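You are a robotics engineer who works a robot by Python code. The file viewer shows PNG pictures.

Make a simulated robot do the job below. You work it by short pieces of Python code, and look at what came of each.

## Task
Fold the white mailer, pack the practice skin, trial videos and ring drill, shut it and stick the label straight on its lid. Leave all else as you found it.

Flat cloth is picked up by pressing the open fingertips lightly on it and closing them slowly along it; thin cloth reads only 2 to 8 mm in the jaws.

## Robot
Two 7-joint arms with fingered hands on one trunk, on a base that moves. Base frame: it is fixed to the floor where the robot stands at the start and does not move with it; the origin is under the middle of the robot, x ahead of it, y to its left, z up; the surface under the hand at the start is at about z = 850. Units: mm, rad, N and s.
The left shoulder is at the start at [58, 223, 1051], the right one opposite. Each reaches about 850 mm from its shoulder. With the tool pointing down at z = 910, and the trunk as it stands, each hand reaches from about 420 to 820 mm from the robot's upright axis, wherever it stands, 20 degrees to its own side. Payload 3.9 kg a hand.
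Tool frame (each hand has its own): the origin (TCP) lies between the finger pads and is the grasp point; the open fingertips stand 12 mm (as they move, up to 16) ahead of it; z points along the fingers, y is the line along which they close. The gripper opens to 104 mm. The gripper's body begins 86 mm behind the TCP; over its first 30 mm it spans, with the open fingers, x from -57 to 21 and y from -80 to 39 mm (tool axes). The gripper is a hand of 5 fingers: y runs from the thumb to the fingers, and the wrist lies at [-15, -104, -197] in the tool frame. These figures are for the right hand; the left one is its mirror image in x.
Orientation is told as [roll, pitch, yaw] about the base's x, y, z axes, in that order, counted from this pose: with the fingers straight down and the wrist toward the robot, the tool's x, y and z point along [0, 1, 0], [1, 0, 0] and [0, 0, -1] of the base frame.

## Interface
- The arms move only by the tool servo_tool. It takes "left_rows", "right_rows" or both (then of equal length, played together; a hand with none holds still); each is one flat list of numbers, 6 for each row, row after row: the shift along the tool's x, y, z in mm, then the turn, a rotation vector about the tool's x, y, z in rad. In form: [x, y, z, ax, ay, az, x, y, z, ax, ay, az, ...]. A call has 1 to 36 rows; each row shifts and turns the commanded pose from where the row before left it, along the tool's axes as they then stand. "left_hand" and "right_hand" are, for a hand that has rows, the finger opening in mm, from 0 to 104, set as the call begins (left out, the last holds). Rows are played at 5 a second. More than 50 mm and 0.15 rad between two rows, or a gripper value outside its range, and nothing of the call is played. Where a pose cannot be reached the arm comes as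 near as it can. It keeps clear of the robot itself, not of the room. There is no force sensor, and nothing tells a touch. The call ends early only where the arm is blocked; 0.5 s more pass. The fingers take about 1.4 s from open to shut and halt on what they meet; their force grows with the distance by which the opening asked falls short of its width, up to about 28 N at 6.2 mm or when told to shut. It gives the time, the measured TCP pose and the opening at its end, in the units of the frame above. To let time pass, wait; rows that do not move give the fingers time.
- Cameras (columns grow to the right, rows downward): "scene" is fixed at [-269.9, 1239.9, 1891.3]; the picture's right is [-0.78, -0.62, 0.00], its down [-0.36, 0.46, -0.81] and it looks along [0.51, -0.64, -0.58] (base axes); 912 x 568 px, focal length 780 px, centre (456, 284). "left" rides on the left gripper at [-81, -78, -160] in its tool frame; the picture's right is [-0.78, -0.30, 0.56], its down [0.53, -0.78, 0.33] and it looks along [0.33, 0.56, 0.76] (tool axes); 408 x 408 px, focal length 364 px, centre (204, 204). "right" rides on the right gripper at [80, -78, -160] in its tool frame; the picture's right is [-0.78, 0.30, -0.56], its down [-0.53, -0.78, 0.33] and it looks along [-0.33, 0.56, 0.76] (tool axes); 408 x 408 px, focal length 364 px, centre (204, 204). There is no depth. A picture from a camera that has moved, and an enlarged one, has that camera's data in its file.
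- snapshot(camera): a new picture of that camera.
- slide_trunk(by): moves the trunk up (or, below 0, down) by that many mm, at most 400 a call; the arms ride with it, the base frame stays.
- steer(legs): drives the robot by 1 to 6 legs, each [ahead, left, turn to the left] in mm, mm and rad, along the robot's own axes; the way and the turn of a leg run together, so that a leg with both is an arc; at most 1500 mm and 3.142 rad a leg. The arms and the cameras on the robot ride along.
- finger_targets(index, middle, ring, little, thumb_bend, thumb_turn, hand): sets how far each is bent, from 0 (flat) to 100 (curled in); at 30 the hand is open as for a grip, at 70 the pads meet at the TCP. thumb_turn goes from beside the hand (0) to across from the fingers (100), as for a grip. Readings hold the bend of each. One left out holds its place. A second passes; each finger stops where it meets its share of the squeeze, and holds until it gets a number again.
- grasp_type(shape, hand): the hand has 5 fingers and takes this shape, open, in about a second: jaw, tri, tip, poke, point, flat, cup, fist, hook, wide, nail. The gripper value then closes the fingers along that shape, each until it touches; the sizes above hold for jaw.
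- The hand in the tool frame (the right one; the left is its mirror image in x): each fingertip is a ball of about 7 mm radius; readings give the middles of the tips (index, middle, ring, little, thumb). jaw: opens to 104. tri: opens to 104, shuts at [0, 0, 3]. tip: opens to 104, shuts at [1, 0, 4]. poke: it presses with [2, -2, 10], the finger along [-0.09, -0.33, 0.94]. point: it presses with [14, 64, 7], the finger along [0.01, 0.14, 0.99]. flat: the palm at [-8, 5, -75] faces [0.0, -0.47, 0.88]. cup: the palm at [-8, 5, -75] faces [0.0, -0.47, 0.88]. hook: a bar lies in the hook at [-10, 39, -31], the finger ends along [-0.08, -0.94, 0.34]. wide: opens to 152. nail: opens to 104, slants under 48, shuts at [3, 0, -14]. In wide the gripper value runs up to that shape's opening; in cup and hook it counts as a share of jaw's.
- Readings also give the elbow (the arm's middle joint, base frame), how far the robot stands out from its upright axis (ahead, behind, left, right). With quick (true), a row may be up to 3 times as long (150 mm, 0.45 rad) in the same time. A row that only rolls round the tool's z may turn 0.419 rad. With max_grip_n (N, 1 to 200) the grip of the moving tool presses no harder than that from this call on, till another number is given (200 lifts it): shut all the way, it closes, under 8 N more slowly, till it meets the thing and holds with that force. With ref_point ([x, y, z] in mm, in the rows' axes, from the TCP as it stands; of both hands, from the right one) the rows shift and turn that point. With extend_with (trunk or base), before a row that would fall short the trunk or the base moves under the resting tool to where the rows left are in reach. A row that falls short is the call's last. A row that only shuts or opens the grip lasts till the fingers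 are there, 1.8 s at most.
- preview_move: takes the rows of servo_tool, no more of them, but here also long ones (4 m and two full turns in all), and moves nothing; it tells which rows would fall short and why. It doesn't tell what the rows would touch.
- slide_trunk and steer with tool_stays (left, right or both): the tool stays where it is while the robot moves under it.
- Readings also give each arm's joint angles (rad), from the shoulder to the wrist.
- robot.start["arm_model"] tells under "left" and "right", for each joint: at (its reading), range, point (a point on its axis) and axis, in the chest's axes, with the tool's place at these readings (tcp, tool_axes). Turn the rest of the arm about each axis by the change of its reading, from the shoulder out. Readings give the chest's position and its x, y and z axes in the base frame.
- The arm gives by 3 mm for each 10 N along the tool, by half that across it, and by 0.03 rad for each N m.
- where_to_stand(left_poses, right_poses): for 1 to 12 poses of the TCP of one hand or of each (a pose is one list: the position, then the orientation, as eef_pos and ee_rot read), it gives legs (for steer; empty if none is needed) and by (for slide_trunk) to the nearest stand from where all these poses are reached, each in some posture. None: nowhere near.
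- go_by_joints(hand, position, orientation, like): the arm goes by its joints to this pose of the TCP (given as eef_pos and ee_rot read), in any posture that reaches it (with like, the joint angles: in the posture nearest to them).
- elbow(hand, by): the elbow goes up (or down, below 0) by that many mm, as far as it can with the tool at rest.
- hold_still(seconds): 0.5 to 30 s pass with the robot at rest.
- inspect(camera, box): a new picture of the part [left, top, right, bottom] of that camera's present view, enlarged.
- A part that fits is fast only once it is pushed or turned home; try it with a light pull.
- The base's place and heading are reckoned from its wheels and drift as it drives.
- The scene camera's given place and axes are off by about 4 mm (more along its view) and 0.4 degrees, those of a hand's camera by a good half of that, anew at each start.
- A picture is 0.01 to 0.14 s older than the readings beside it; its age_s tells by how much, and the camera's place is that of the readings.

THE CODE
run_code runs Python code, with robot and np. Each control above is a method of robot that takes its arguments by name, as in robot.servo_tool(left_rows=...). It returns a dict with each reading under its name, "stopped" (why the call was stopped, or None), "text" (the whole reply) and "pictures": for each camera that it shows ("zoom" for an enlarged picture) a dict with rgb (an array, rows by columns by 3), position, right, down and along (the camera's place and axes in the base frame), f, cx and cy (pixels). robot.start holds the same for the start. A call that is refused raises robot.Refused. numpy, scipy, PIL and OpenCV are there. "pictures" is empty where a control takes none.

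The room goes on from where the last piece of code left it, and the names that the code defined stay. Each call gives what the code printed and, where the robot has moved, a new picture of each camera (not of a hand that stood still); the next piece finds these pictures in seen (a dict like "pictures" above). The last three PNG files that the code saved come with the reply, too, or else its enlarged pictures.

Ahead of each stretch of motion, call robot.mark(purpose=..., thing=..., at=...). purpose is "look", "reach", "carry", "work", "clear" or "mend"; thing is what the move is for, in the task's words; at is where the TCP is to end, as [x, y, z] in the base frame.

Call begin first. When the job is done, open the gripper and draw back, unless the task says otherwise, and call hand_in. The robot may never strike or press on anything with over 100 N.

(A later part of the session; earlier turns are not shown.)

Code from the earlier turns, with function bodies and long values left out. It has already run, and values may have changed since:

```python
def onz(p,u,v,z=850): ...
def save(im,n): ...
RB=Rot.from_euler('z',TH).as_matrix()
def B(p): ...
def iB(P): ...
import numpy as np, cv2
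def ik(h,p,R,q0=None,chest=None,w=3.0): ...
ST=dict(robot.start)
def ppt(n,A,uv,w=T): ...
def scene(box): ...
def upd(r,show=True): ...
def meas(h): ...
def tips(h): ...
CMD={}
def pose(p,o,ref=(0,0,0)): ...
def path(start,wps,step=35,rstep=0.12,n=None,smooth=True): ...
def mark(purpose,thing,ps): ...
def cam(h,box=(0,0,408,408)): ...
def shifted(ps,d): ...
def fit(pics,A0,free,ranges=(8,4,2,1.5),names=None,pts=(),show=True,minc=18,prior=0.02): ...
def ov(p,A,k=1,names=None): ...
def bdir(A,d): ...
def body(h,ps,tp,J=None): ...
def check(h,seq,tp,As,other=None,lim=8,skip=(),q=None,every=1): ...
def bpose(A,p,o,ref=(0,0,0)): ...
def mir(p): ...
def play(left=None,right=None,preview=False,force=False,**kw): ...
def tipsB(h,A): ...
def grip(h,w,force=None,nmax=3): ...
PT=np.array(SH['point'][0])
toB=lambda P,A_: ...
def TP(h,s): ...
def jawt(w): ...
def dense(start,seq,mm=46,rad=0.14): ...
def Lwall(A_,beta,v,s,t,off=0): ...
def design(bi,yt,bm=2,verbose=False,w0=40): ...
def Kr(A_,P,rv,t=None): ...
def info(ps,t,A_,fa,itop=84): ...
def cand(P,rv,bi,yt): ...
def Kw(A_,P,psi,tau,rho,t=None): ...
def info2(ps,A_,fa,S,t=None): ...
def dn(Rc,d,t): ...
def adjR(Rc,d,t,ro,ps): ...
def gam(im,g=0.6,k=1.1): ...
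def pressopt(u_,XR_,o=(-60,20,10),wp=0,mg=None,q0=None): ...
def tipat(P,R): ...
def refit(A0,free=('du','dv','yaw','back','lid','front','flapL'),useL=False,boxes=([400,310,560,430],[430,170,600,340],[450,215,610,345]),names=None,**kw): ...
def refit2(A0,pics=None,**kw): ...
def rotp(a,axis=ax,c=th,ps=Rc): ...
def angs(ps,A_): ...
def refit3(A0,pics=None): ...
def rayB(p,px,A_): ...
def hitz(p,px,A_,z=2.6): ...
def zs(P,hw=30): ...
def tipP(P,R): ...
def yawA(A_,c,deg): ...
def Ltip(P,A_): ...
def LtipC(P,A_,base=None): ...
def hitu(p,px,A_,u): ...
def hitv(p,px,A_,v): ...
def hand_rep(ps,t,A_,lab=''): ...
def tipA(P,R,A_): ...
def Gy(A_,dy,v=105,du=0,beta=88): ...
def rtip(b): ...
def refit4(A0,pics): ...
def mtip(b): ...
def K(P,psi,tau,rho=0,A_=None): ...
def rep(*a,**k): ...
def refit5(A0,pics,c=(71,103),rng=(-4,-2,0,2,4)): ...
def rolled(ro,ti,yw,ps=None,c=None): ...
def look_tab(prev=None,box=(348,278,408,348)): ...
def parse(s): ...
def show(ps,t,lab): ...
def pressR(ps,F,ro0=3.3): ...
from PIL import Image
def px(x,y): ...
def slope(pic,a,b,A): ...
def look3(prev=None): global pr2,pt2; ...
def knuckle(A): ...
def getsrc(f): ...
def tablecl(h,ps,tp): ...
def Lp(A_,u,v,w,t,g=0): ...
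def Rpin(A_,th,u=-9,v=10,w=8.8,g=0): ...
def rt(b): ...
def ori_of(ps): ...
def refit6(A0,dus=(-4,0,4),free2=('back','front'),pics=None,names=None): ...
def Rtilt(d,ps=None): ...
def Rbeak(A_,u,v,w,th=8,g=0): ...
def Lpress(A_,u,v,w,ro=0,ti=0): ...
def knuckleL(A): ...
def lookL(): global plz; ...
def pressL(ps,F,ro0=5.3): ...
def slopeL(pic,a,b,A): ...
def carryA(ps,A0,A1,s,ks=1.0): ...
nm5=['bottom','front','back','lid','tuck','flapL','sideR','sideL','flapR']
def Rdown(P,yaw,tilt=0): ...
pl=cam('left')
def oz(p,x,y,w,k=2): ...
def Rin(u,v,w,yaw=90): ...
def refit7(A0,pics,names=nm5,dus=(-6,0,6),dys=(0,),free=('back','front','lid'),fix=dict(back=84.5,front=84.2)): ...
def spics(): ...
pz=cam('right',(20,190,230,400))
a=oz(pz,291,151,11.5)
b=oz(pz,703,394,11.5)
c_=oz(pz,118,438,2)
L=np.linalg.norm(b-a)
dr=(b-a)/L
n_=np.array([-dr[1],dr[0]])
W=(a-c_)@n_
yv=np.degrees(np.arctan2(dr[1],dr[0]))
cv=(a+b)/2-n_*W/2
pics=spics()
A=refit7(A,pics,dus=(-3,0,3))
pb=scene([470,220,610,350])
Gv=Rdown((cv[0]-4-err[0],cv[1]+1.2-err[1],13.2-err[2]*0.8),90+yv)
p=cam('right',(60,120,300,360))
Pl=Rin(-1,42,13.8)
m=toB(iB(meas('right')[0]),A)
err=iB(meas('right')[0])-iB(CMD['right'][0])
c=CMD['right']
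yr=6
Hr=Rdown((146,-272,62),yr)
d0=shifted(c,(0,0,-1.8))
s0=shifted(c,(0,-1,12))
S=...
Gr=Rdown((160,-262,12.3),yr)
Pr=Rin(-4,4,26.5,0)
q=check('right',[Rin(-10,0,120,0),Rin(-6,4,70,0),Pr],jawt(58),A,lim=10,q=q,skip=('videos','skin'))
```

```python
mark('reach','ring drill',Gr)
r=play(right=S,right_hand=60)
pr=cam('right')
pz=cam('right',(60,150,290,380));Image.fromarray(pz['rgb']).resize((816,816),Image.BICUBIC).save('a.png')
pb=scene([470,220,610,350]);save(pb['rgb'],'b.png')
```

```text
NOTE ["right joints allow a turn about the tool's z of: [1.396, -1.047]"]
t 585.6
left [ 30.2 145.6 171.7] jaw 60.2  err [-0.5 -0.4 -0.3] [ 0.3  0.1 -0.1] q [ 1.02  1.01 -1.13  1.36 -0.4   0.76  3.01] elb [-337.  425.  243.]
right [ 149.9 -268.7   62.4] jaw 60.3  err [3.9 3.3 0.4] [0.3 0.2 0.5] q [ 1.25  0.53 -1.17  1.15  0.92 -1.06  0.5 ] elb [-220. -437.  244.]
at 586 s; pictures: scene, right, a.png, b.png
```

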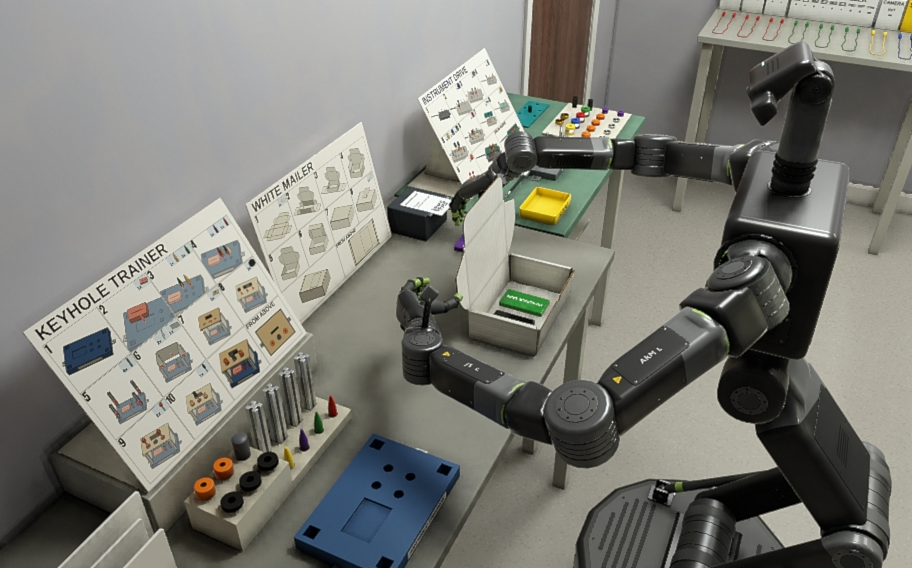

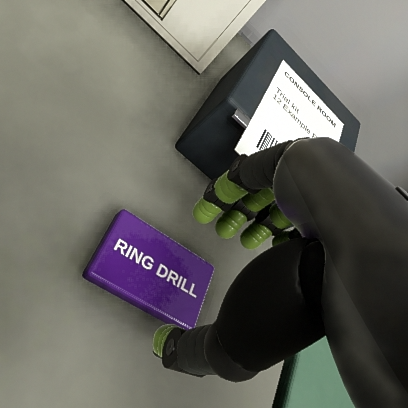

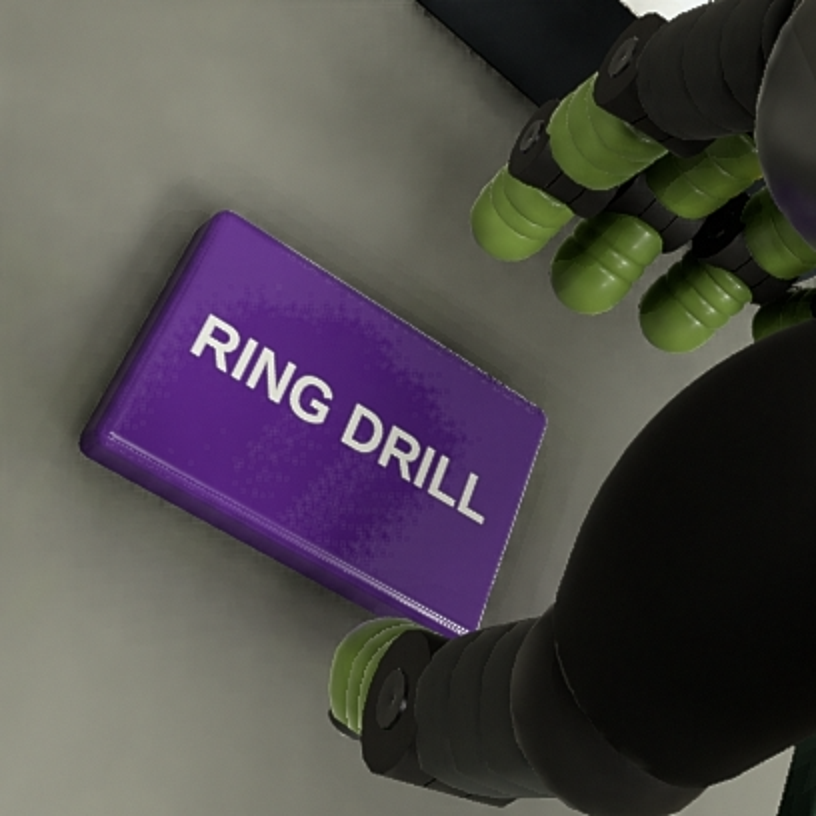

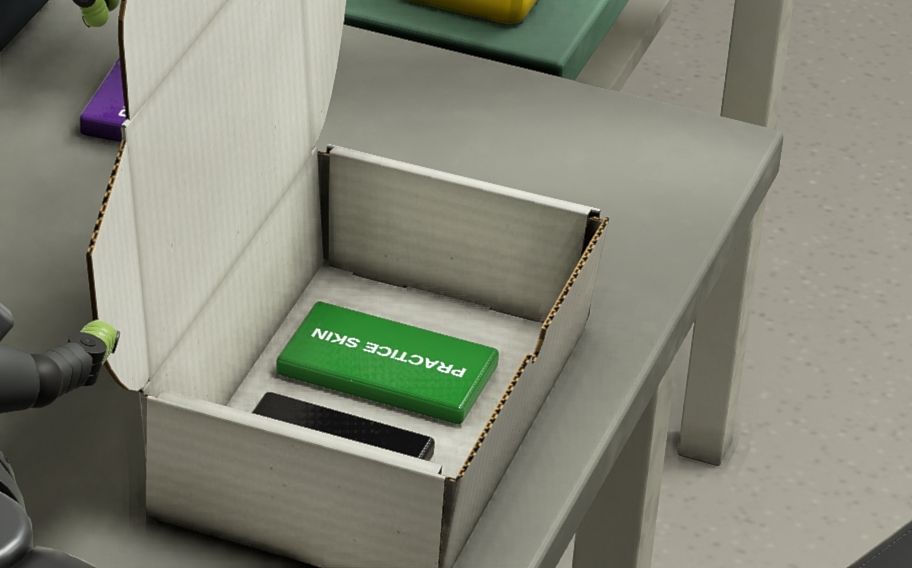

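```python
a=oz(pz,222,206,12);b=oz(pz,551,416,12);c_=oz(pz,76,452,2);d_=oz(pz,370,618,2)
L=np.linalg.norm(b-a);dr=(b-a)/L;n_=np.array([-dr[1],dr[0]]);W=(a-c_)@n_;yv=np.degrees(np.arctan2(dr[1],dr[0]));cv=(a+b)/2-n_*W/2
print(L,W,yv,cv)
err=iB(meas('right')[0])-iB(CMD['right'][0])
tgt=cv-dr*4+n_*1.2
Gr=Rdown((tgt[0]-err[0],tgt[1]-err[1],12.6-err[2]),90+yv)
print(np.round(iB(Gr[0]),1))
r=play(right=[shifted(Gr,(-6,0,30)),shifted(Gr,(-1,0,15)),shifted(Gr,(0,0,5)),Gr],right_hand=65)
print(np.round(tips('right'),1))
grip('right',0,14)
print(np.round(tips('right'),1),np.round(iB(meas('right')[0]),1))
p=cam('right',(60,120,300,360));Image.fromarray(p['rgb']).resize((612,612),Image.BICUBIC).save('a.png')
```

```text
78.91458585706145 48.79360694002979 -84.21868604037489 [ 161.16148124 -266.37282515]
[ 158.  -265.6   12.2]
NOTE ["right joints allow a turn about the tool's z of: [1.222, -0.698]"]
t 587.0
left [ 30.2 145.8 171.6] jaw 60.2  err [-0.6 -0.2 -0.4] [ 0.3  0.1 -0.1] q [ 1.02  1.01 -1.13  1.36 -0.4   0.76  3.01] elb [-337.  428.  244.]
right [ 161.1 -262.9   11.9] jaw 65.3  err [ 3.1  2.7 -0.3] [0.2 0.1 0.2] q [ 1.2   0.46 -1.2   1.01  0.9  -0.94  0.48] elb [-216. -417.  231.]
[[ 200.1 -252.4    8.6]
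 [ 201.4 -270.     7.5]
 [ 203.8 -286.4   11.4]
 [ 208.1 -300.7   24.1]
 [ 122.1 -266.9    9.2]]
grip right 43.7 t 589.2 [[6.8, 29.3, 4.4], [-10.9, 29.1, 3.9], [-28.1, 28.6, 0.0], [-42.0, 25.2, -11.9], [0.8, -30.5, 3.1]]
[[ 189.4 -252.9    7.4]
 [ 191.1 -270.5    7.8]
 [ 192.4 -287.7   11.7]
 [ 190.5 -301.9   23.5]
 [ 130.6 -265.2    8.7]] [ 161.  -262.7   11.8]
at 589 s; pictures: scene, right, a.png
```

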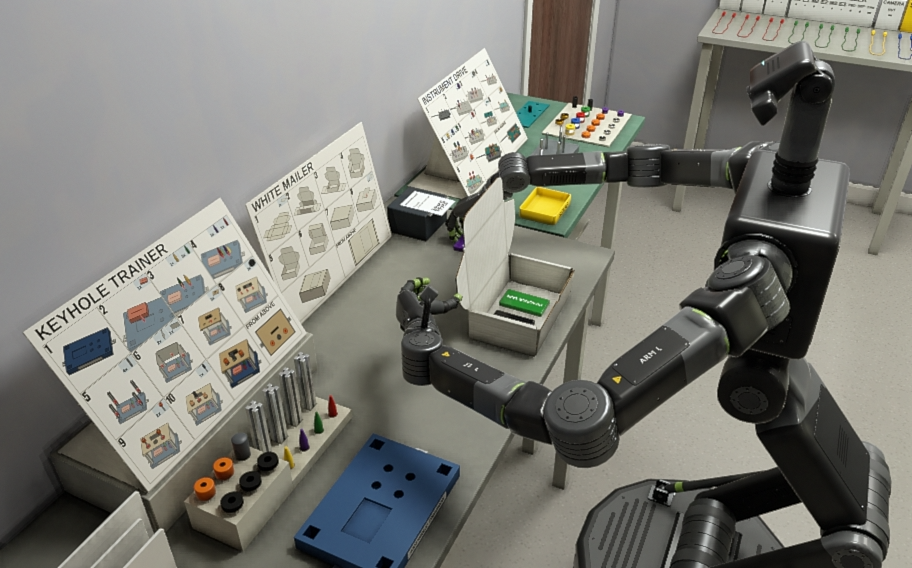

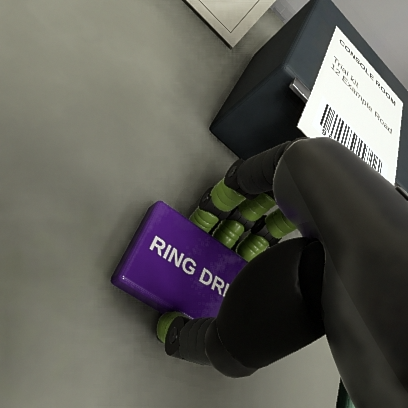

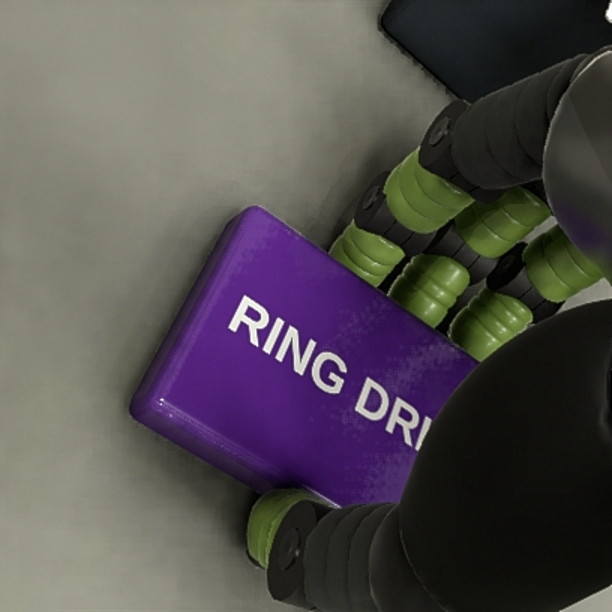

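```python
pLab=cam('right',(270,10,408,200));pLab0=cam('right')
Image.fromarray(pLab['rgb']).resize((816,816),Image.BICUBIC).save('b.png')
c=CMD['right'];s0=shifted(c,(0,0,8))
Pr=Rin(-3,6,25.5,0)
S=dense(c,[s0]+path(s0,[Rdown((148,-275,62),6),Rdown((118,-312,108),8),Rdown((30,-338,128),10),Rdown((-62,-275,128),6),Rin(-10,-70,124,0),Rin(-7,2,78,0),Rin(-4,5,37,0)],n=18))
q=check('right',S+[Pr],jawt(44),A,lim=10,q=np.array(ST['right_joint angles']),every=2,skip=('videos','skin','ring'))
mark('carry','ring drill',Pr)
r=play(right=S)
m=toB(iB(meas('right')[0]),A);print(ST['right_width'],np.round(m,1))
err=iB(meas('right')[0])-iB(CMD['right'][0])
r=play(right=[shifted(Pr,(-err[0]*.5,0,-err[2]))])
print(np.round(toB(iB(meas('right')[0]),A),1),tipsB('right',A))
Image.fromarray(cam('right')['rgb']).save('a.png')
save(scene([470,220,610,350])['rgb'],'c.png')
```

```text
0  [ 1.2  0.5 -1.2  1.   0.9 -1.   0.5] elb [-219. -419.  231.] cam-flapR:6 idx-table:7 mid-table:7 thumb-table:7
2  [ 1.3  0.6 -1.2  1.2  1.  -1.1  0.5] elb [-229. -454.  257.] 
4  [ 1.3  0.8 -1.2  1.4  1.1 -1.1  0.5] elb [-259. -503.  278.] 
6  [ 1.3  1.  -1.3  1.7  1.1 -1.1  0.6] elb [-307. -550.  293.] 
8  [ 1.4  1.1 -1.3  2.   1.  -1.2  0.8] elb [-329. -566.  301.] 
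10  [ 1.4  1.  -1.4  2.2  0.9 -1.3  1.1] elb [-313. -557.  311.] 
12  [ 1.6  0.8 -1.6  2.2  0.9 -1.4  1.4] elb [-260. -513.  332.] 
14  [ 1.7  0.6 -1.7  2.1  0.9 -1.4  1.6] elb [-212. -445.  358.] 
16  [ 1.6  0.3 -1.8  1.9  0.9 -1.4  1.7] elb [-184. -379.  350.] 
18  [ 1.5  0.3 -1.8  1.9  0.7 -1.4  1.7] elb [-183. -364.  291.] 
19  [ 1.4  0.3 -1.7  1.8  0.7 -1.4  1.7] elb [-186. -364.  276.] 
NOTE ["right joints allow a turn about the tool's z of: [1.745, -3.84]"]
t 593.5
left [ 30.5 145.6 171.6] jaw 60.2  err [-0.3 -0.3 -0.4] [ 0.2 -0.  -0.1] q [ 1.02  1.   -1.13  1.36 -0.4   0.76  3.01] elb [-334.  429.  241.]
right [-61.8 -47.6  41.4] jaw 41.7  err [2.7 2.2 4.4] [0.1 0.  0.3] q [ 1.16  0.3  -1.41  1.86  0.53 -1.61  1.41] elb [-208. -365.  206.]
41.7 [-1.3  7.1 41.4]
NOTE ["right joints allow a turn about the tool's z of: [1.745, -3.84]"]
t 594.1
left [ 30.6 146.9 171.6] jaw 60.2  err [-0.1  0.9 -0.4] [ 0.2 -0.2 -0.1] q [ 1.02  1.   -1.13  1.36 -0.4   0.76  3.01] elb [-334.  429.  241.]
right [-62.1 -45.   27.8] jaw 42.0  err [2.6 3.7 6.7] [ 0.4 -0.3  0.3] q [ 1.13  0.3  -1.43  1.84  0.5  -1.58  1.42] elb [-210. -367.  200.]
[-1.6  9.7 27.8] [[27, 16, 24], [26, -1, 23], [27, -18, 28], [24, -32, 40], [-32, 10, 24]]
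at 594 s; pictures: scene, right, b.png, a.png, c.png
```

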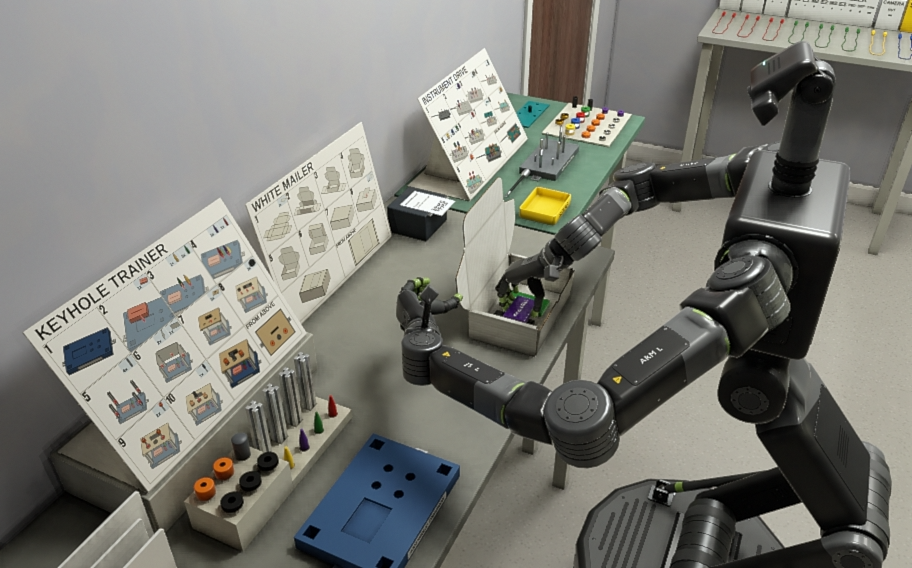

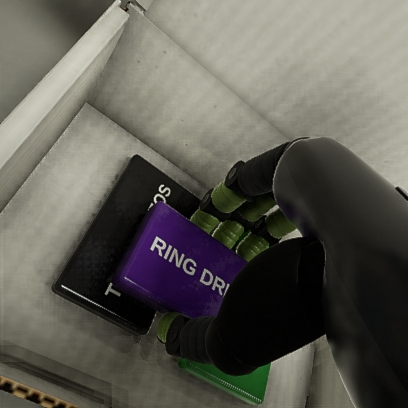

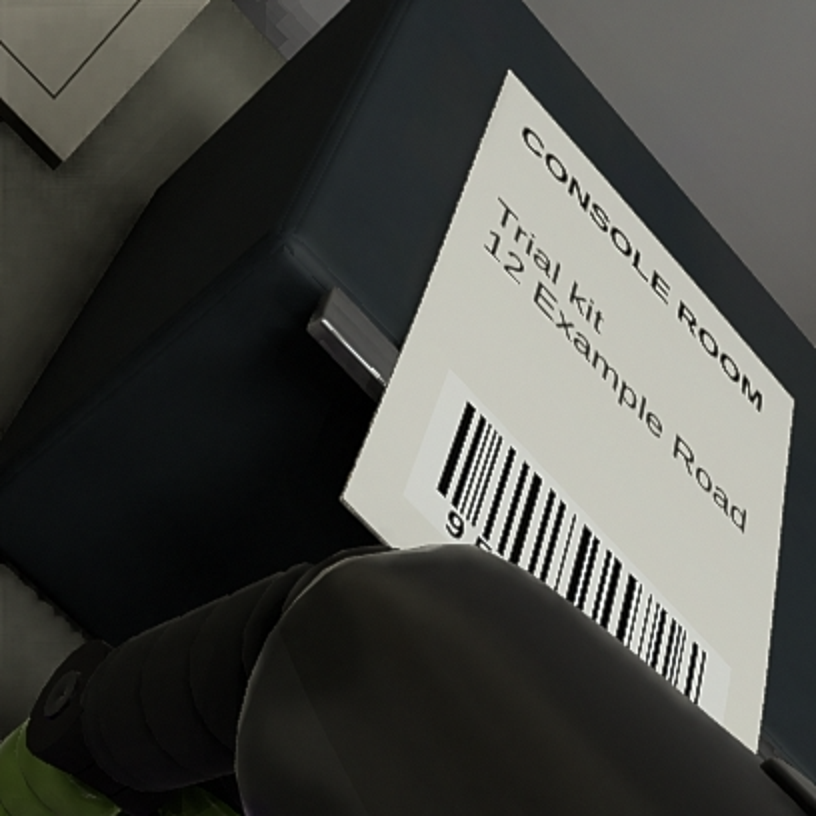

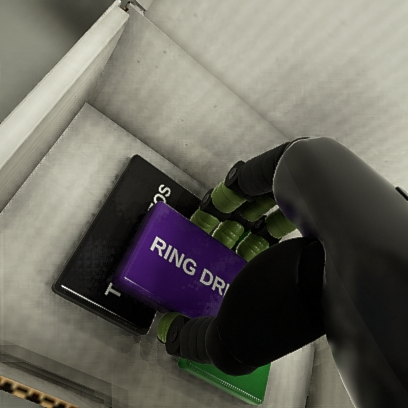

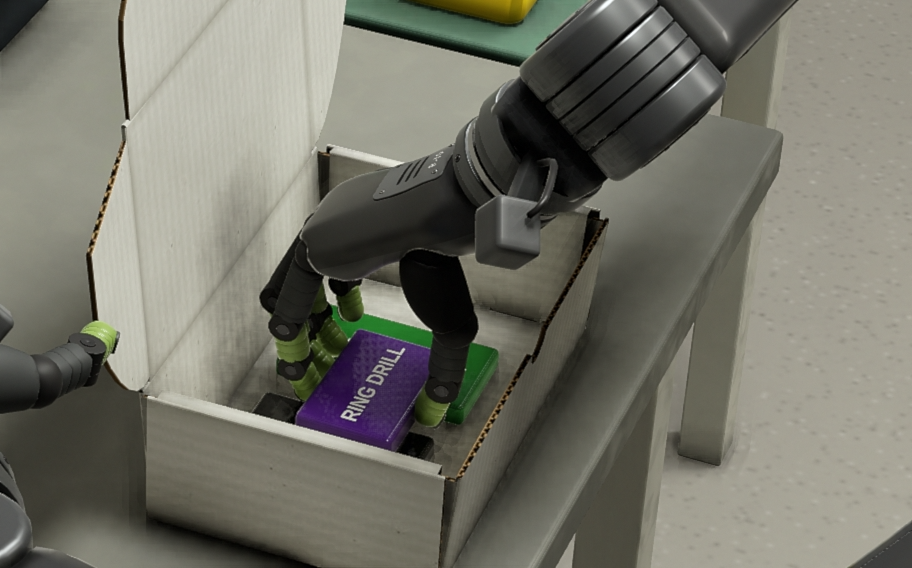

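```python
pics=spics();A=refit7(A,pics,dus=(-3,0,3),free=('back','front','lid','flapL','flapR'))
print({k:round(float(v),1) for k,v in A.items()})
tpL=TP('left','point');tpR=TP('right','point')
# left pinch
Lg=Lwall(A,A['back'],96,168,12)
SLa=dense(CMD['left'],path(CMD['left'],[shifted(Lg,bdir(A,(1,45,3))),Lg],n=5))
ql=check('left',SLa,TP('left',jawt(60)),A,lim=6,q=np.array(ST['left_joint angles']))
ql=check('left',[Lg],TP('left',jawt(2)),A,lim=3,q=ql)
XL=body('left',Lg,TP('left',jawt(2)),ik('left',*Lg,q0=ql)[2])
# right out of the box
c=CMD['right'];c=(meas('right')[0]-RB@np.array([2.6,2.5,4.0]),c[1])
def tuckP(A_,tau,rho,v,yaw,tilt,off=8):
    At=dict(A_,tuck=tau);return pose(ppt('tuck',At,(282+rho,v),-off+0.0),(A_['yaw']+yaw,tilt,0),PT),At
sT=[(0,50,10,14),(14,49,10,15),(28,48,10,16),(42,48,10,17),(56,48,10,18),(70,48,10,19),(82,48,10,20),(90,48,10,20)]
TK=[tuckP(A,t,r_,40,y,ti) for t,r_,y,ti in sT];PTk=[x[0] for x in TK]
O1=Rin(-14,8,100,0);O2=bpose(A,(-30,10,185),(6,10,0))
SRa=dense(CMD['right'],[c,c,shifted(c,(0,0,12))]+path(shifted(c,(0,0,12)),[O1,O2],n=6))
q=check('right',SRa,jawt(58),A,lim=6,q=np.array(ST['right_joint angles']),every=2,skip=('videos','skin','ring'))
SRb=dense(O2,path(O2,[bpose(A,(55,40,285),(10,14,0),PT),bpose(A,(100,40,300),(10,14,0),PT),shifted(PTk[0],bdir(A,(10,0,14))),shifted(PTk[0],bdir(A,(5,0,0)))],n=8))
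q=check('right',SRb,tpR,A,lim=8,q=q,other=XL)
q=check('right',PTk,tpR,[x[1] for x in TK],lim=6,q=q,other=XL)
play(left=SLa,right=SRa+SRb+PTk,preview=True)
Image.fromarray(pl['rgb']).resize((50,50)).save('a.png')
```

```text
{'du': -60.1, 'dv': -53.8, 'yaw': 1.4, 'back': 85.5, 'front': 83.6, 'lid': -0.6, 'flapL': 7.1, 'flapR': -1.2} n 360 inl 308 med 0.22
{'du': -60.1, 'dv': -53.8, 'yaw': 1.4, 'dw': 1.0, 'front': 83.6, 'back': 85.5, 'lid': -0.6, 'flapL': 7.1, 'pitch': 0.0, 'earBL': 90.0, 'earBR': 90.0, 'flapR': -1.2, 'roll': 0.0, 'earFR': 90.0, 'sideR': 90.0, 'ridgeR': 85.0, 'innerR': 95.0, 'earFL': 90.0, 'sideL': 90.0, 'ridgeL': 88.0, 'innerL': 92.0}
0  [ 1.5  1.  -1.9  1.5  0.2  0.6  2.6] elb [-320.  430.  315.] 
1  [ 1.6  1.  -2.   1.6  0.4  0.4  2.5] elb [-319.  430.  329.] 
2  [ 1.6  1.  -2.   1.7  0.6  0.3  2.4] elb [-318.  430.  330.] 
3  [ 1.6  1.  -1.9  1.7  0.7  0.3  2.3] elb [-310.  424.  325.] 
4  [ 1.5  1.  -1.9  1.7  0.8  0.2  2.2] elb [-301.  417.  318.] palm-flapL:2
0  [ 1.5  1.  -1.9  1.7  0.8  0.2  2.1] elb [-300.  416.  319.] idx-lid:-0 mid-lid:0 ring-lid:1 thumb-lid:2 ring-flapL:1 palm-flapL:2
0  [ 1.3  0.3 -1.6  1.8  0.6 -1.5  1.6] elb [-196. -366.  247.] 
2  [ 1.4  0.3 -1.7  1.8  0.7 -1.4  1.6] elb [-187. -364.  280.] 
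4  [ 1.6  0.3 -1.8  1.9  0.9 -1.4  1.7] elb [-181. -362.  338.] 
6  [ 1.8  0.3 -1.8  2.   0.9 -1.4  1.7] elb [-185. -365.  387.] 
8  [ 1.9  0.3 -1.8  2.1  0.9 -1.4  1.8] elb [-196. -371.  428.] 
0  [ 2.   0.3 -1.8  2.1  1.  -1.4  1.7] elb [-203. -374.  448.] 
1  [ 2.   0.3 -1.7  2.1  1.  -1.4  1.7] elb [-209. -378.  461.] 
2  [ 2.   0.3 -1.7  2.   1.  -1.4  1.6] elb [-212. -381.  467.] 
3  [ 2.   0.4 -1.7  2.   1.  -1.4  1.6] elb [-213. -383.  467.] 
4  [ 2.   0.4 -1.7  1.9  1.1 -1.3  1.5] elb [-211. -382.  462.] 
5  [ 2.   0.3 -1.6  1.8  1.1 -1.3  1.4] elb [-207. -380.  455.] 
6  [ 1.9  0.3 -1.6  1.8  1.  -1.3  1.4] elb [-201. -379.  437.] 
7  [ 1.9  0.3 -1.6  1.8  0.9 -1.3  1.4] elb [-196. -380.  421.] idx-tuck:0
0  [ 1.9  0.3 -1.6  1.9  0.9 -1.3  1.4] elb [-197. -381.  422.] idx-tuck:-3
1  [ 1.9  0.4 -1.7  1.9  0.9 -1.3  1.5] elb [-198. -383.  426.] idx-tuck:-0
2  [ 1.9  0.4 -1.7  2.   0.9 -1.4  1.5] elb [-199. -384.  428.] idx-tuck:1
3  [ 1.9  0.4 -1.7  2.   0.9 -1.4  1.6] elb [-200. -384.  430.] idx-tuck:1
4  [ 1.9  0.4 -1.7  2.1  0.8 -1.4  1.7] elb [-199. -383.  429.] idx-tuck:1
5  [ 1.9  0.4 -1.7  2.1  0.8 -1.4  1.7] elb [-198. -382.  424.] idx-tuck:1
6  [ 1.9  0.3 -1.8  2.1  0.7 -1.4  1.7] elb [-195. -380.  418.] idx-tuck:1
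7  [ 1.8  0.3 -1.8  2.1  0.7 -1.5  1.7] elb [-194. -380.  413.] idx-tuck:1
PREVIEW: every row is in reach
at 594 s; pictures: scene, a.png
```

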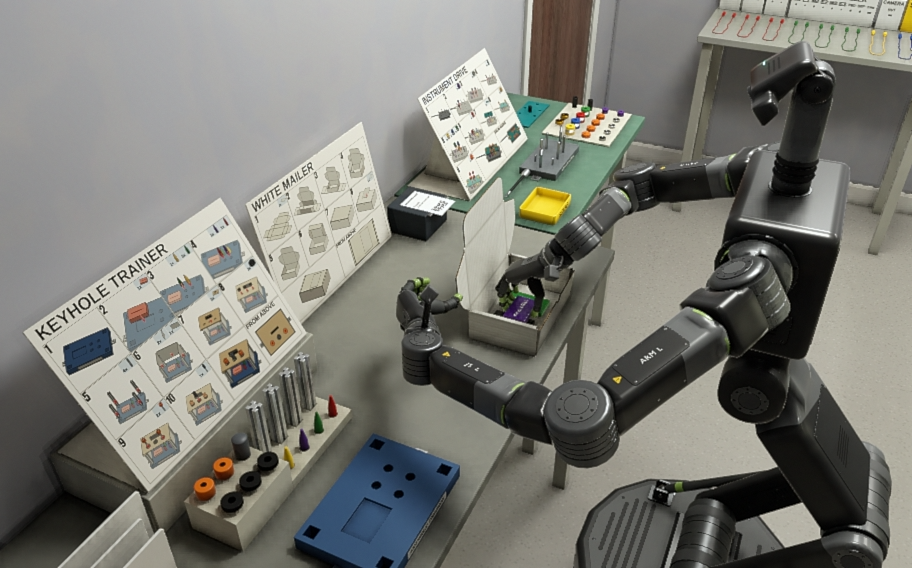

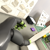

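```python
mark('reach','white mailer: lid and tuck flap',PTk[0])
r=play(left=[CMD['left']]*3+SLa,right=SRa,right_hand=58)
grip('left',0,16,nmax=1)
upd(robot.grasp_type(shape='point',hand='right'),False)
pics=spics();A=refit7(A,pics,dus=(-3,0,3),free=('back','front','lid','flapR'))
print(tipsB('left',A),ST['right_fingertips'])
save(ov(scene([420,170,640,390]),A),'a.png')
```

```text
NOTE ["left joints allow a turn about the tool's z of: [2.094, -0.524]", "right joints allow a turn about the tool's z of: [1.571, -4.189]"]
t 596.8
left [ 21.4  44.5 171.4] jaw 60.2  err [-0.8  0.2  2.1] [ 0.  -0.1 -0. ] q [ 1.3   1.   -1.59  1.73 -0.06  0.14  2.9 ] elb [-314.  426.  282.]
right [-86.8 -44.5 184.8] jaw 58.4  err [ 3.5  0.1 -0.2] [0.1 0.  0.3] q [ 1.37  0.3  -1.27  2.11  0.64 -1.82  1.38] elb [-190. -366.  271.]
grip left 0.0 t 599.9 [[-6.2, 2.3, 4.1], [11.8, 1.7, 3.9], [27.2, 2.4, 0.8], [43.2, 1.7, -11.6], [-1.8, -11.5, 3.2]]
{'du': -64.6, 'dv': -55.5, 'yaw': 2.6, 'back': 84.5, 'front': 84.5, 'lid': 0.1, 'flapR': -0.9} n 309 inl 274 med 0.23
[[92, 91, 175], [91, 94, 159], [91, 100, 144], [90, 116, 132], [80, 92, 172]] [[14.2, 63.5, 0.6], [-9.3, -7.7, -51.9], [-24.7, -11.3, -56.9], [-38.4, -10.6, -61.9], [17.6, 33.3, -26.7]]
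at 602 s; pictures: scene, right, left, a.png
```

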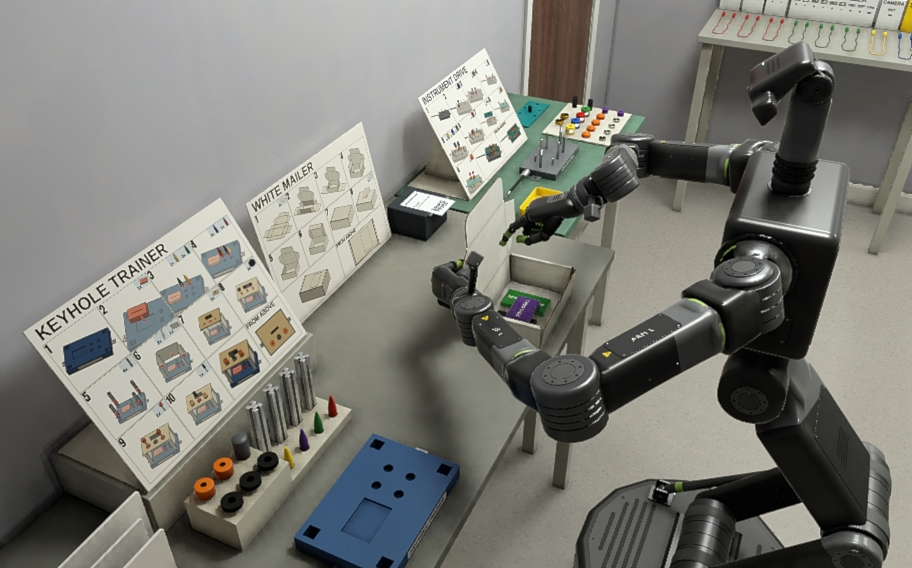

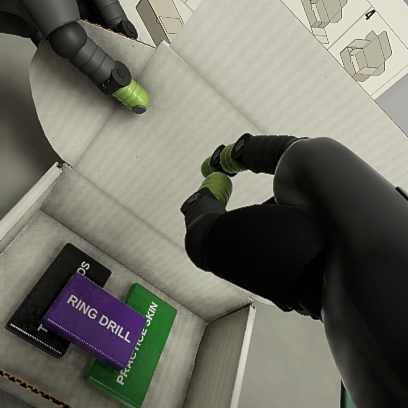

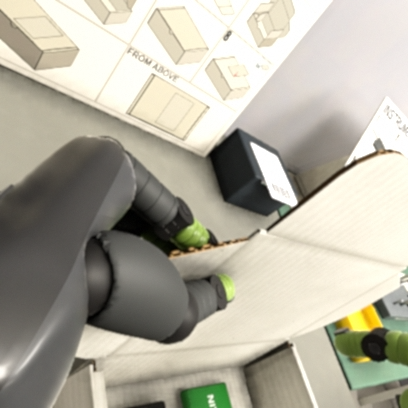

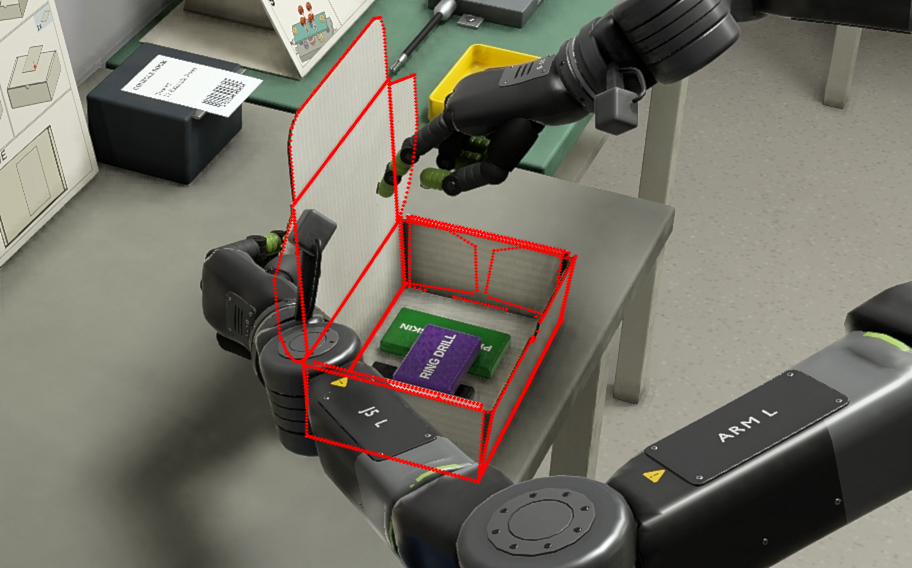

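```python
PTr=np.array(ST['right_fingertips'][0])
TK=[tuckP(A,t,r_,40,y,ti) for t,r_,y,ti in sT];PTk=[shifted(x[0],(-3,-1,0)) for x in TK]
SRb=dense(CMD['right'],path(CMD['right'],[bpose(A,(52,40,285),(10,14,0),PT),bpose(A,(98,40,302),(10,14,0),PT),shifted(PTk[0],bdir(A,(12,0,14))),shifted(PTk[0],bdir(A,(6,0,0)))],n=8))
mark('work','white mailer: fold the tuck flap',PTk[-1])
r=play(right=dense(CMD['right'],SRb+PTk+[PTk[-1]]))
pics=spics();A2=refit7(dict(A,tuck=88),pics,dus=(-3,0,3),free=('back','front','lid','tuck'))
print(tipsB('right',A2)[0],tipsB('left',A2))
save(ov(scene([420,170,640,390]),A2),'a.png')
```

```text
NOTE ["right joints allow a turn about the tool's z of: [1.396, -4.189]"]
t 605.4
left [ 20.6  41.8 171.4] jaw 0.0  err [-1.6 -2.5  2.1] [-0.1 -0.5 -0.2] q [ 1.29  0.99 -1.58  1.73 -0.07  0.14  2.89] elb [-313.  425.  282.]
right [-77.  -39.5 207.2] point 0.2  err [1.5 0.8 4.2] [ 0.6 -0.6  0.3] q [ 1.35  0.35 -1.29  2.19  0.46 -1.72  1.33] elb [-191. -383.  268.]
{'du': -60.4, 'dv': -53.3, 'yaw': -0.1, 'back': 84.6, 'front': 84.2, 'lid': 0.1, 'tuck': 85.5} n 199 inl 172 med 0.28
[38, 41, 229] [[82, 90, 178], [82, 94, 159], [82, 99, 144], [80, 116, 132], [69, 93, 172]]
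at 606 s; pictures: scene, right, a.png
```

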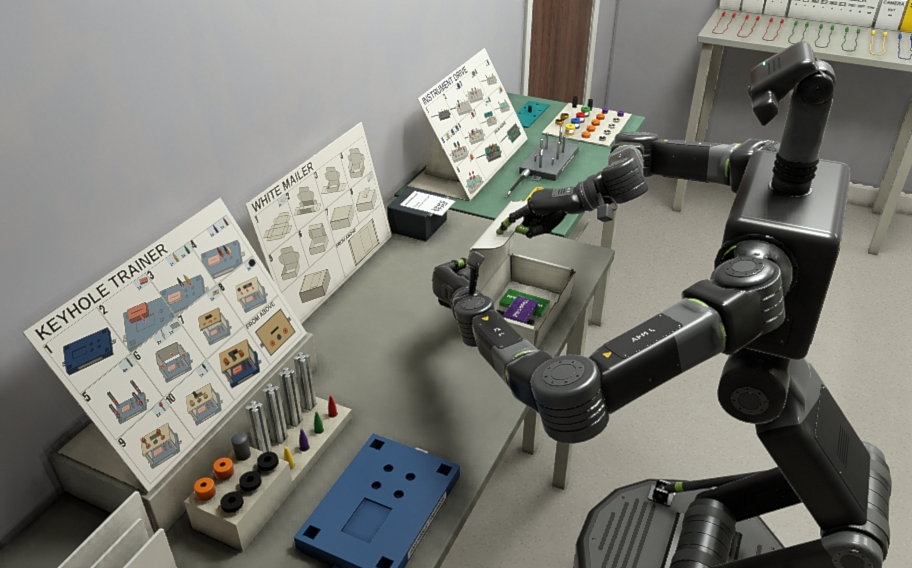

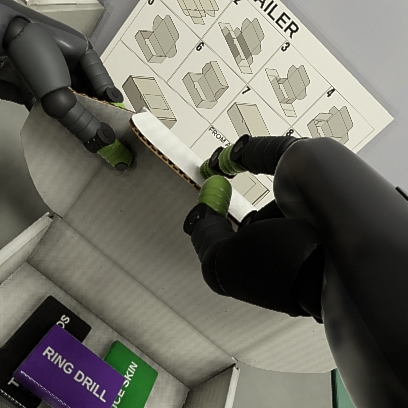

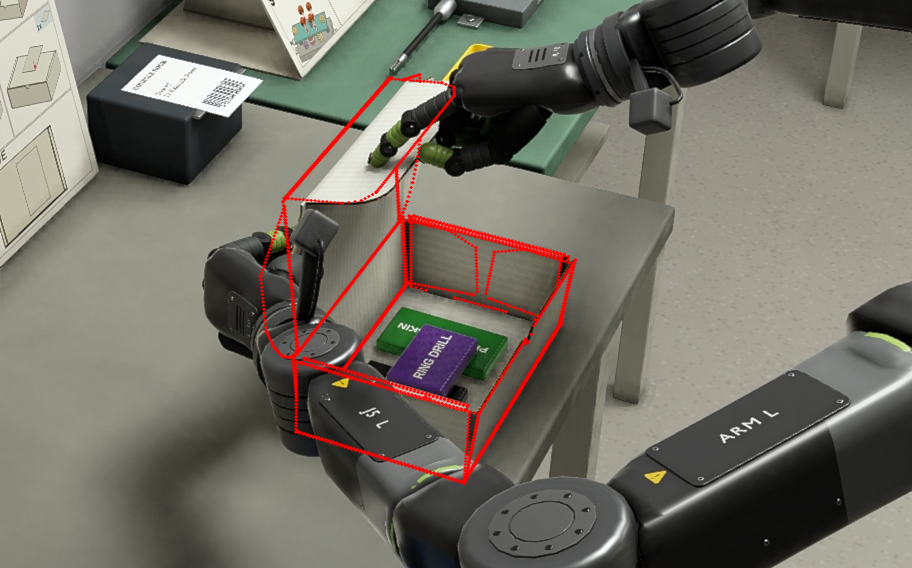

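```python
pr=cam('right');pl=cam('left')
res=[]
for lid in (5,9):
    t=dict(A2,lid=lid,tuck=72)
    t=fit(pics+[pr,pl],t,['lid','tuck'],names=['lid','tuck','flapL','flapR'],ranges=(8,4,2))
    t=fit(pics+[pr,pl],t,['du','dv','yaw','back','lid','tuck'],names=nm5,ranges=(3,2,1.5));res.append(t)
A2=res[-1]
print(tipsB('right',A2)[0],tipsB('left',A2),ST['right_fingertips'][0])
save(ov(scene([420,170,640,390]),A2),'a.png');save(ov(pl,A2),'b.png')
```

```text
{'lid': 6.7, 'tuck': 72.4} n 177 inl 112 med 0.75
{'du': -60.4, 'dv': -53.2, 'yaw': -0.1, 'back': 87.0, 'lid': 2.2, 'tuck': 76.2} n 336 inl 288 med 0.32
{'lid': 6.7, 'tuck': 72.0} n 174 inl 104 med 0.69
{'du': -60.4, 'dv': -53.2, 'yaw': -0.1, 'back': 86.9, 'lid': 2.2, 'tuck': 76.2} n 332 inl 287 med 0.31
[38, 41, 229] [[82, 90, 178], [82, 94, 159], [82, 99, 144], [80, 116, 132], [69, 93, 172]] [14.2, 63.5, 0.6]
at 606 s; pictures: a.png, b.png
```

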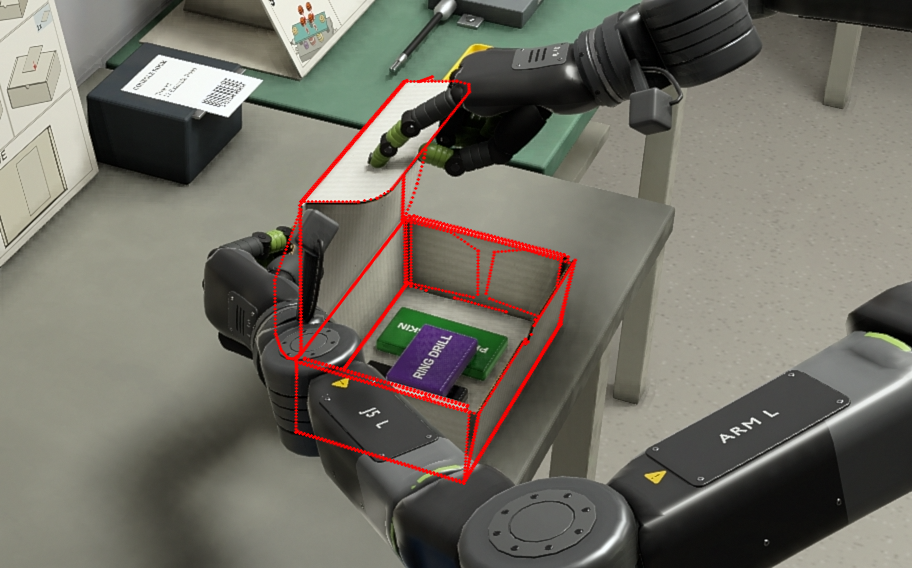

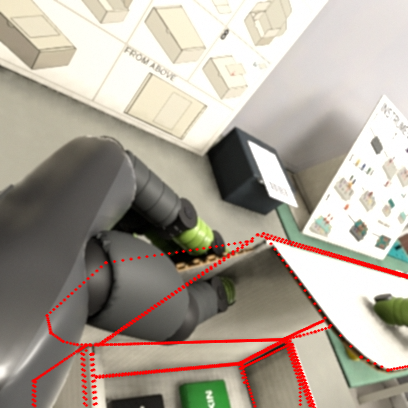

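```python
A=dict(A2)
P1=[shifted(CMD['right'],bdir(A,(0.5,0,-6))),shifted(CMD['right'],bdir(A,(1,0,-12)))]
def flapP(h,A_,phi,s,d,yaw,tilt,lid=None,off=8):
    sg=1 if h=='left' else -1;n='flapL' if h=='left' else 'flapR'
    At=dict(A_);At[n]=phi
    if lid is not None: At['lid']=lid
    return pose(ppt(n,At,(142+s,sg*(103.5+d)),-off),(A_['yaw']-sg*yaw,tilt,0),mir(PT) if h=='left' else PT),At
sF=[(0,88,46),(15,88,45),(30,88,44),(45,89,43),(60,90,42),(75,91,41),(88,92,40),(100,92,40)]
At=dict(A,tuck=58)
FR=[flapP('right',At,*x,82,22) for x in sF];PFR=[x[0] for x in FR]
ww=[bpose(A,(42,20,262),(14,20,0),PT),bpose(A,(48,-90,272),(45,20,0),PT),bpose(A,(72,-185,245),(72,22,0),PT),bpose(A,(112,-178,195),(82,22,0),PT),shifted(PFR[0],bdir(A,(16,-3,4))),shifted(PFR[0],bdir(A,(6,0,0)))]
SRc=dense(P1[-1],path(P1[-1],ww,n=14))
XL=body('left',meas('left'),np.array(ST['left_fingertips']),ik('left',*CMD['left'],q0=np.array(ST['left_joint angles']))[2])
q=check('right',SRc,tpR,At,lim=8,q=np.array(ST['right_joint angles']),other=XL,skip=('videos','skin','ring'))
q=check('right',PFR,tpR,[x[1] for x in FR],lim=6,q=q,other=XL,skip=('videos','skin','ring'))
arc=[flapP('right',dict(At,back=90 if l>8 else 87),100,92,40,82,22,lid=l) for l in (10,20,30,40,48,54)]
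q=check('right',[x[0] for x in arc],tpR,[x[1] for x in arc],lim=6,q=q,skip=('videos','skin','ring'))
print(np.round(toB(iB(arc[-1][0][0]+arc[-1][0][1]@PT),A)))
play(right=P1+SRc+PFR+[x[0] for x in arc],preview=True)
Image.fromarray(pl['rgb']).resize((50,50)).save('a.png')
```

```text
0  [ 1.8  0.4 -1.6  2.2  0.7 -1.5  1.6] elb [-197. -406.  389.] idx-tuck:4
1  [ 1.8  0.5 -1.6  2.2  0.8 -1.4  1.5] elb [-213. -432.  407.] 
2  [ 1.8  0.7 -1.5  2.2  0.8 -1.2  1.3] elb [-234. -474.  386.] 
3  [ 1.7  0.8 -1.5  2.2  0.9 -1.1  1.1] elb [-262. -513.  362.] 
4  [ 1.6  0.9 -1.4  2.2  1.1 -0.9  0.8] elb [-292. -542.  345.] 
5  [ 1.5  1.  -1.3  2.1  1.3 -0.9  0.4] elb [-316. -560.  332.] 
6  [ 1.4  1.1 -1.2  2.   1.6 -0.8  0. ] elb [-331. -568.  318.] 
7  [ 1.3  1.1 -1.   1.9  1.8 -0.9 -0.3] elb [-337. -569.  296.] 
8  [ 1.1  1.  -0.8  1.7  1.9 -1.1 -0.6] elb [-330. -560.  269.] 
9  [ 1.1  0.9 -0.7  1.5  1.9 -1.3 -0.8] elb [-311. -541.  251.] 
10  [ 1.1  0.8 -0.7  1.3  2.  -1.4 -1. ] elb [-285. -518.  248.] 
11  [ 1.2  0.7 -0.8  1.1  2.  -1.5 -1.2] elb [-256. -490.  252.] 
12  [ 1.2  0.7 -0.8  1.   2.  -1.4 -1.2] elb [-250. -477.  242.] 
13  [ 1.1  0.7 -0.7  1.2  2.  -1.4 -1.2] elb [-265. -485.  221.] idx-flapR:6
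0  [ 1.1  0.7 -0.7  1.2  1.9 -1.4 -1.2] elb [-270. -489.  218.] idx-flapR:1
1  [ 1.   0.7 -0.7  1.3  1.9 -1.4 -1.1] elb [-279. -496.  213.] idx-flapR:1
2  [ 1.   0.8 -0.7  1.3  1.9 -1.3 -1.1] elb [-287. -502.  209.] idx-flapR:1
3  [ 1.   0.8 -0.7  1.4  1.9 -1.3 -1.1] elb [-293. -505.  206.] idx-flapR:1
4  [ 0.9  0.8 -0.7  1.4  1.9 -1.3 -1. ] elb [-297. -507.  203.] idx-flapR:1
5  [ 0.9  0.8 -0.7  1.5  1.9 -1.3 -1. ] elb [-298. -506.  200.] idx-flapR:1
6  [ 0.9  0.8 -0.7  1.5  1.9 -1.3 -1. ] elb [-297. -504.  198.] idx-flapR:1
7  [ 0.9  0.8 -0.7  1.5  1.9 -1.3 -1. ] elb [-295. -502.  197.] idx-flapR:1
0  [ 0.9  0.8 -0.6  1.6  1.9 -1.2 -0.9] elb [-312. -511.  189.] idx-flapR:1
1  [ 0.8  0.8 -0.6  1.7  1.9 -1.2 -0.9] elb [-324. -516.  182.] idx-flapR:1
2  [ 0.7  0.8 -0.6  1.7  1.8 -1.2 -0.9] elb [-336. -519.  174.] idx-flapR:1
3  [ 0.7  0.8 -0.6  1.7  1.8 -1.2 -1. ] elb [-346. -521.  166.] idx-flapR:1
4  [ 0.6  0.8 -0.6  1.7  1.8 -1.2 -1. ] elb [-354. -520.  159.] idx-flapR:1
5  [ 0.6  0.8 -0.6  1.7  1.8 -1.2 -1. ] elb [-358. -519.  154.] idx-flapR:1
[ -27. -105.   93.]
PREVIEW: every row is in reach
at 606 s; pictures: scene, a.png
```

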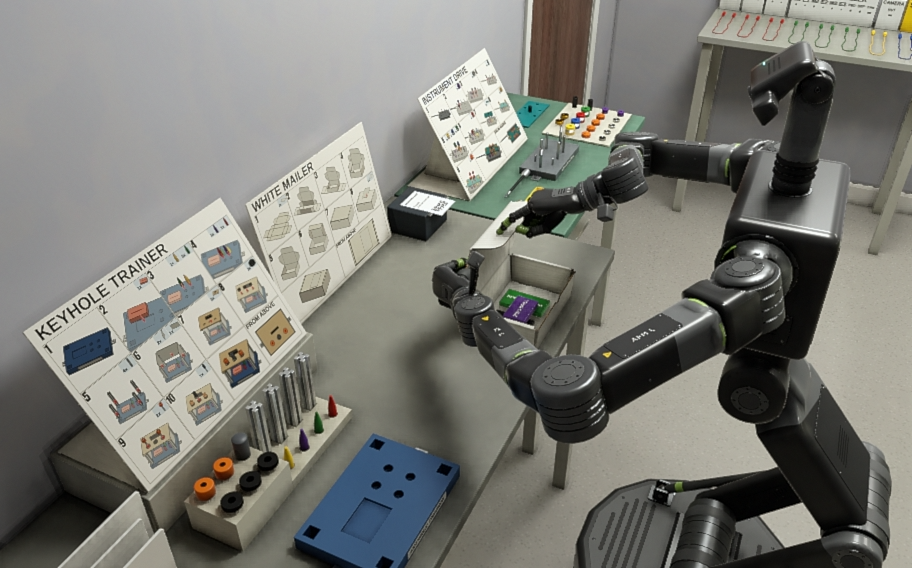

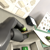

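```python
r=play(right=P1+[P1[-1]]+SRc[:-1])
mark('work','white mailer: fold the right lid flap in',PFR[-1])
pics=spics();pr=cam('right');pl=cam('left')
t=fit(pics+[pl],dict(A,tuck=58),['lid','tuck'],names=['lid','tuck','flapL','flapR'],ranges=(12,8,4,2))
A2=fit(pics+[pl,pr],t,['du','dv','yaw','back','lid','tuck','flapR'],names=nm5,ranges=(3,2,1.5))
print(tipsB('right',A2)[0],tipsB('left',A2),np.round(toB(ppt('flapR',A2,(230,-149.5),-8),A2)))
save(ov(scene([420,170,640,390]),A2),'a.png')
```

```text
NOTE ["right joints allow a turn about the tool's z of: [4.014, -0.698]"]
t 610.0
left [ 21.5  43.3 171.9] jaw 0.0  err [-0.8 -1.   2.6] [ 0.  -0.3 -0. ] q [ 1.3   1.   -1.58  1.73 -0.06  0.14  2.9 ] elb [-312.  427.  283.]
right [  57.5 -277.2  156.3] point 0.2  err [2.4 0.8 0.2] [0.2 0.1 0.3] q [ 1.22  0.7  -0.89  1.02  2.07 -1.41 -1.24] elb [-251. -485.  250.]
{'lid': 0.6, 'tuck': 59.7} n 91 inl 48 med 0.97
{'du': -62.3, 'dv': -54.8, 'yaw': -0.4, 'back': 84.6, 'lid': 3.6, 'tuck': 58.0, 'flapR': -6.7} n 242 inl 173 med 0.44
[115, -163, 179] [[86, 94, 175], [85, 96, 160], [83, 105, 146], [81, 120, 133], [73, 96, 172]] [  95. -148.  160.]
at 610 s; pictures: scene, right, a.png
```

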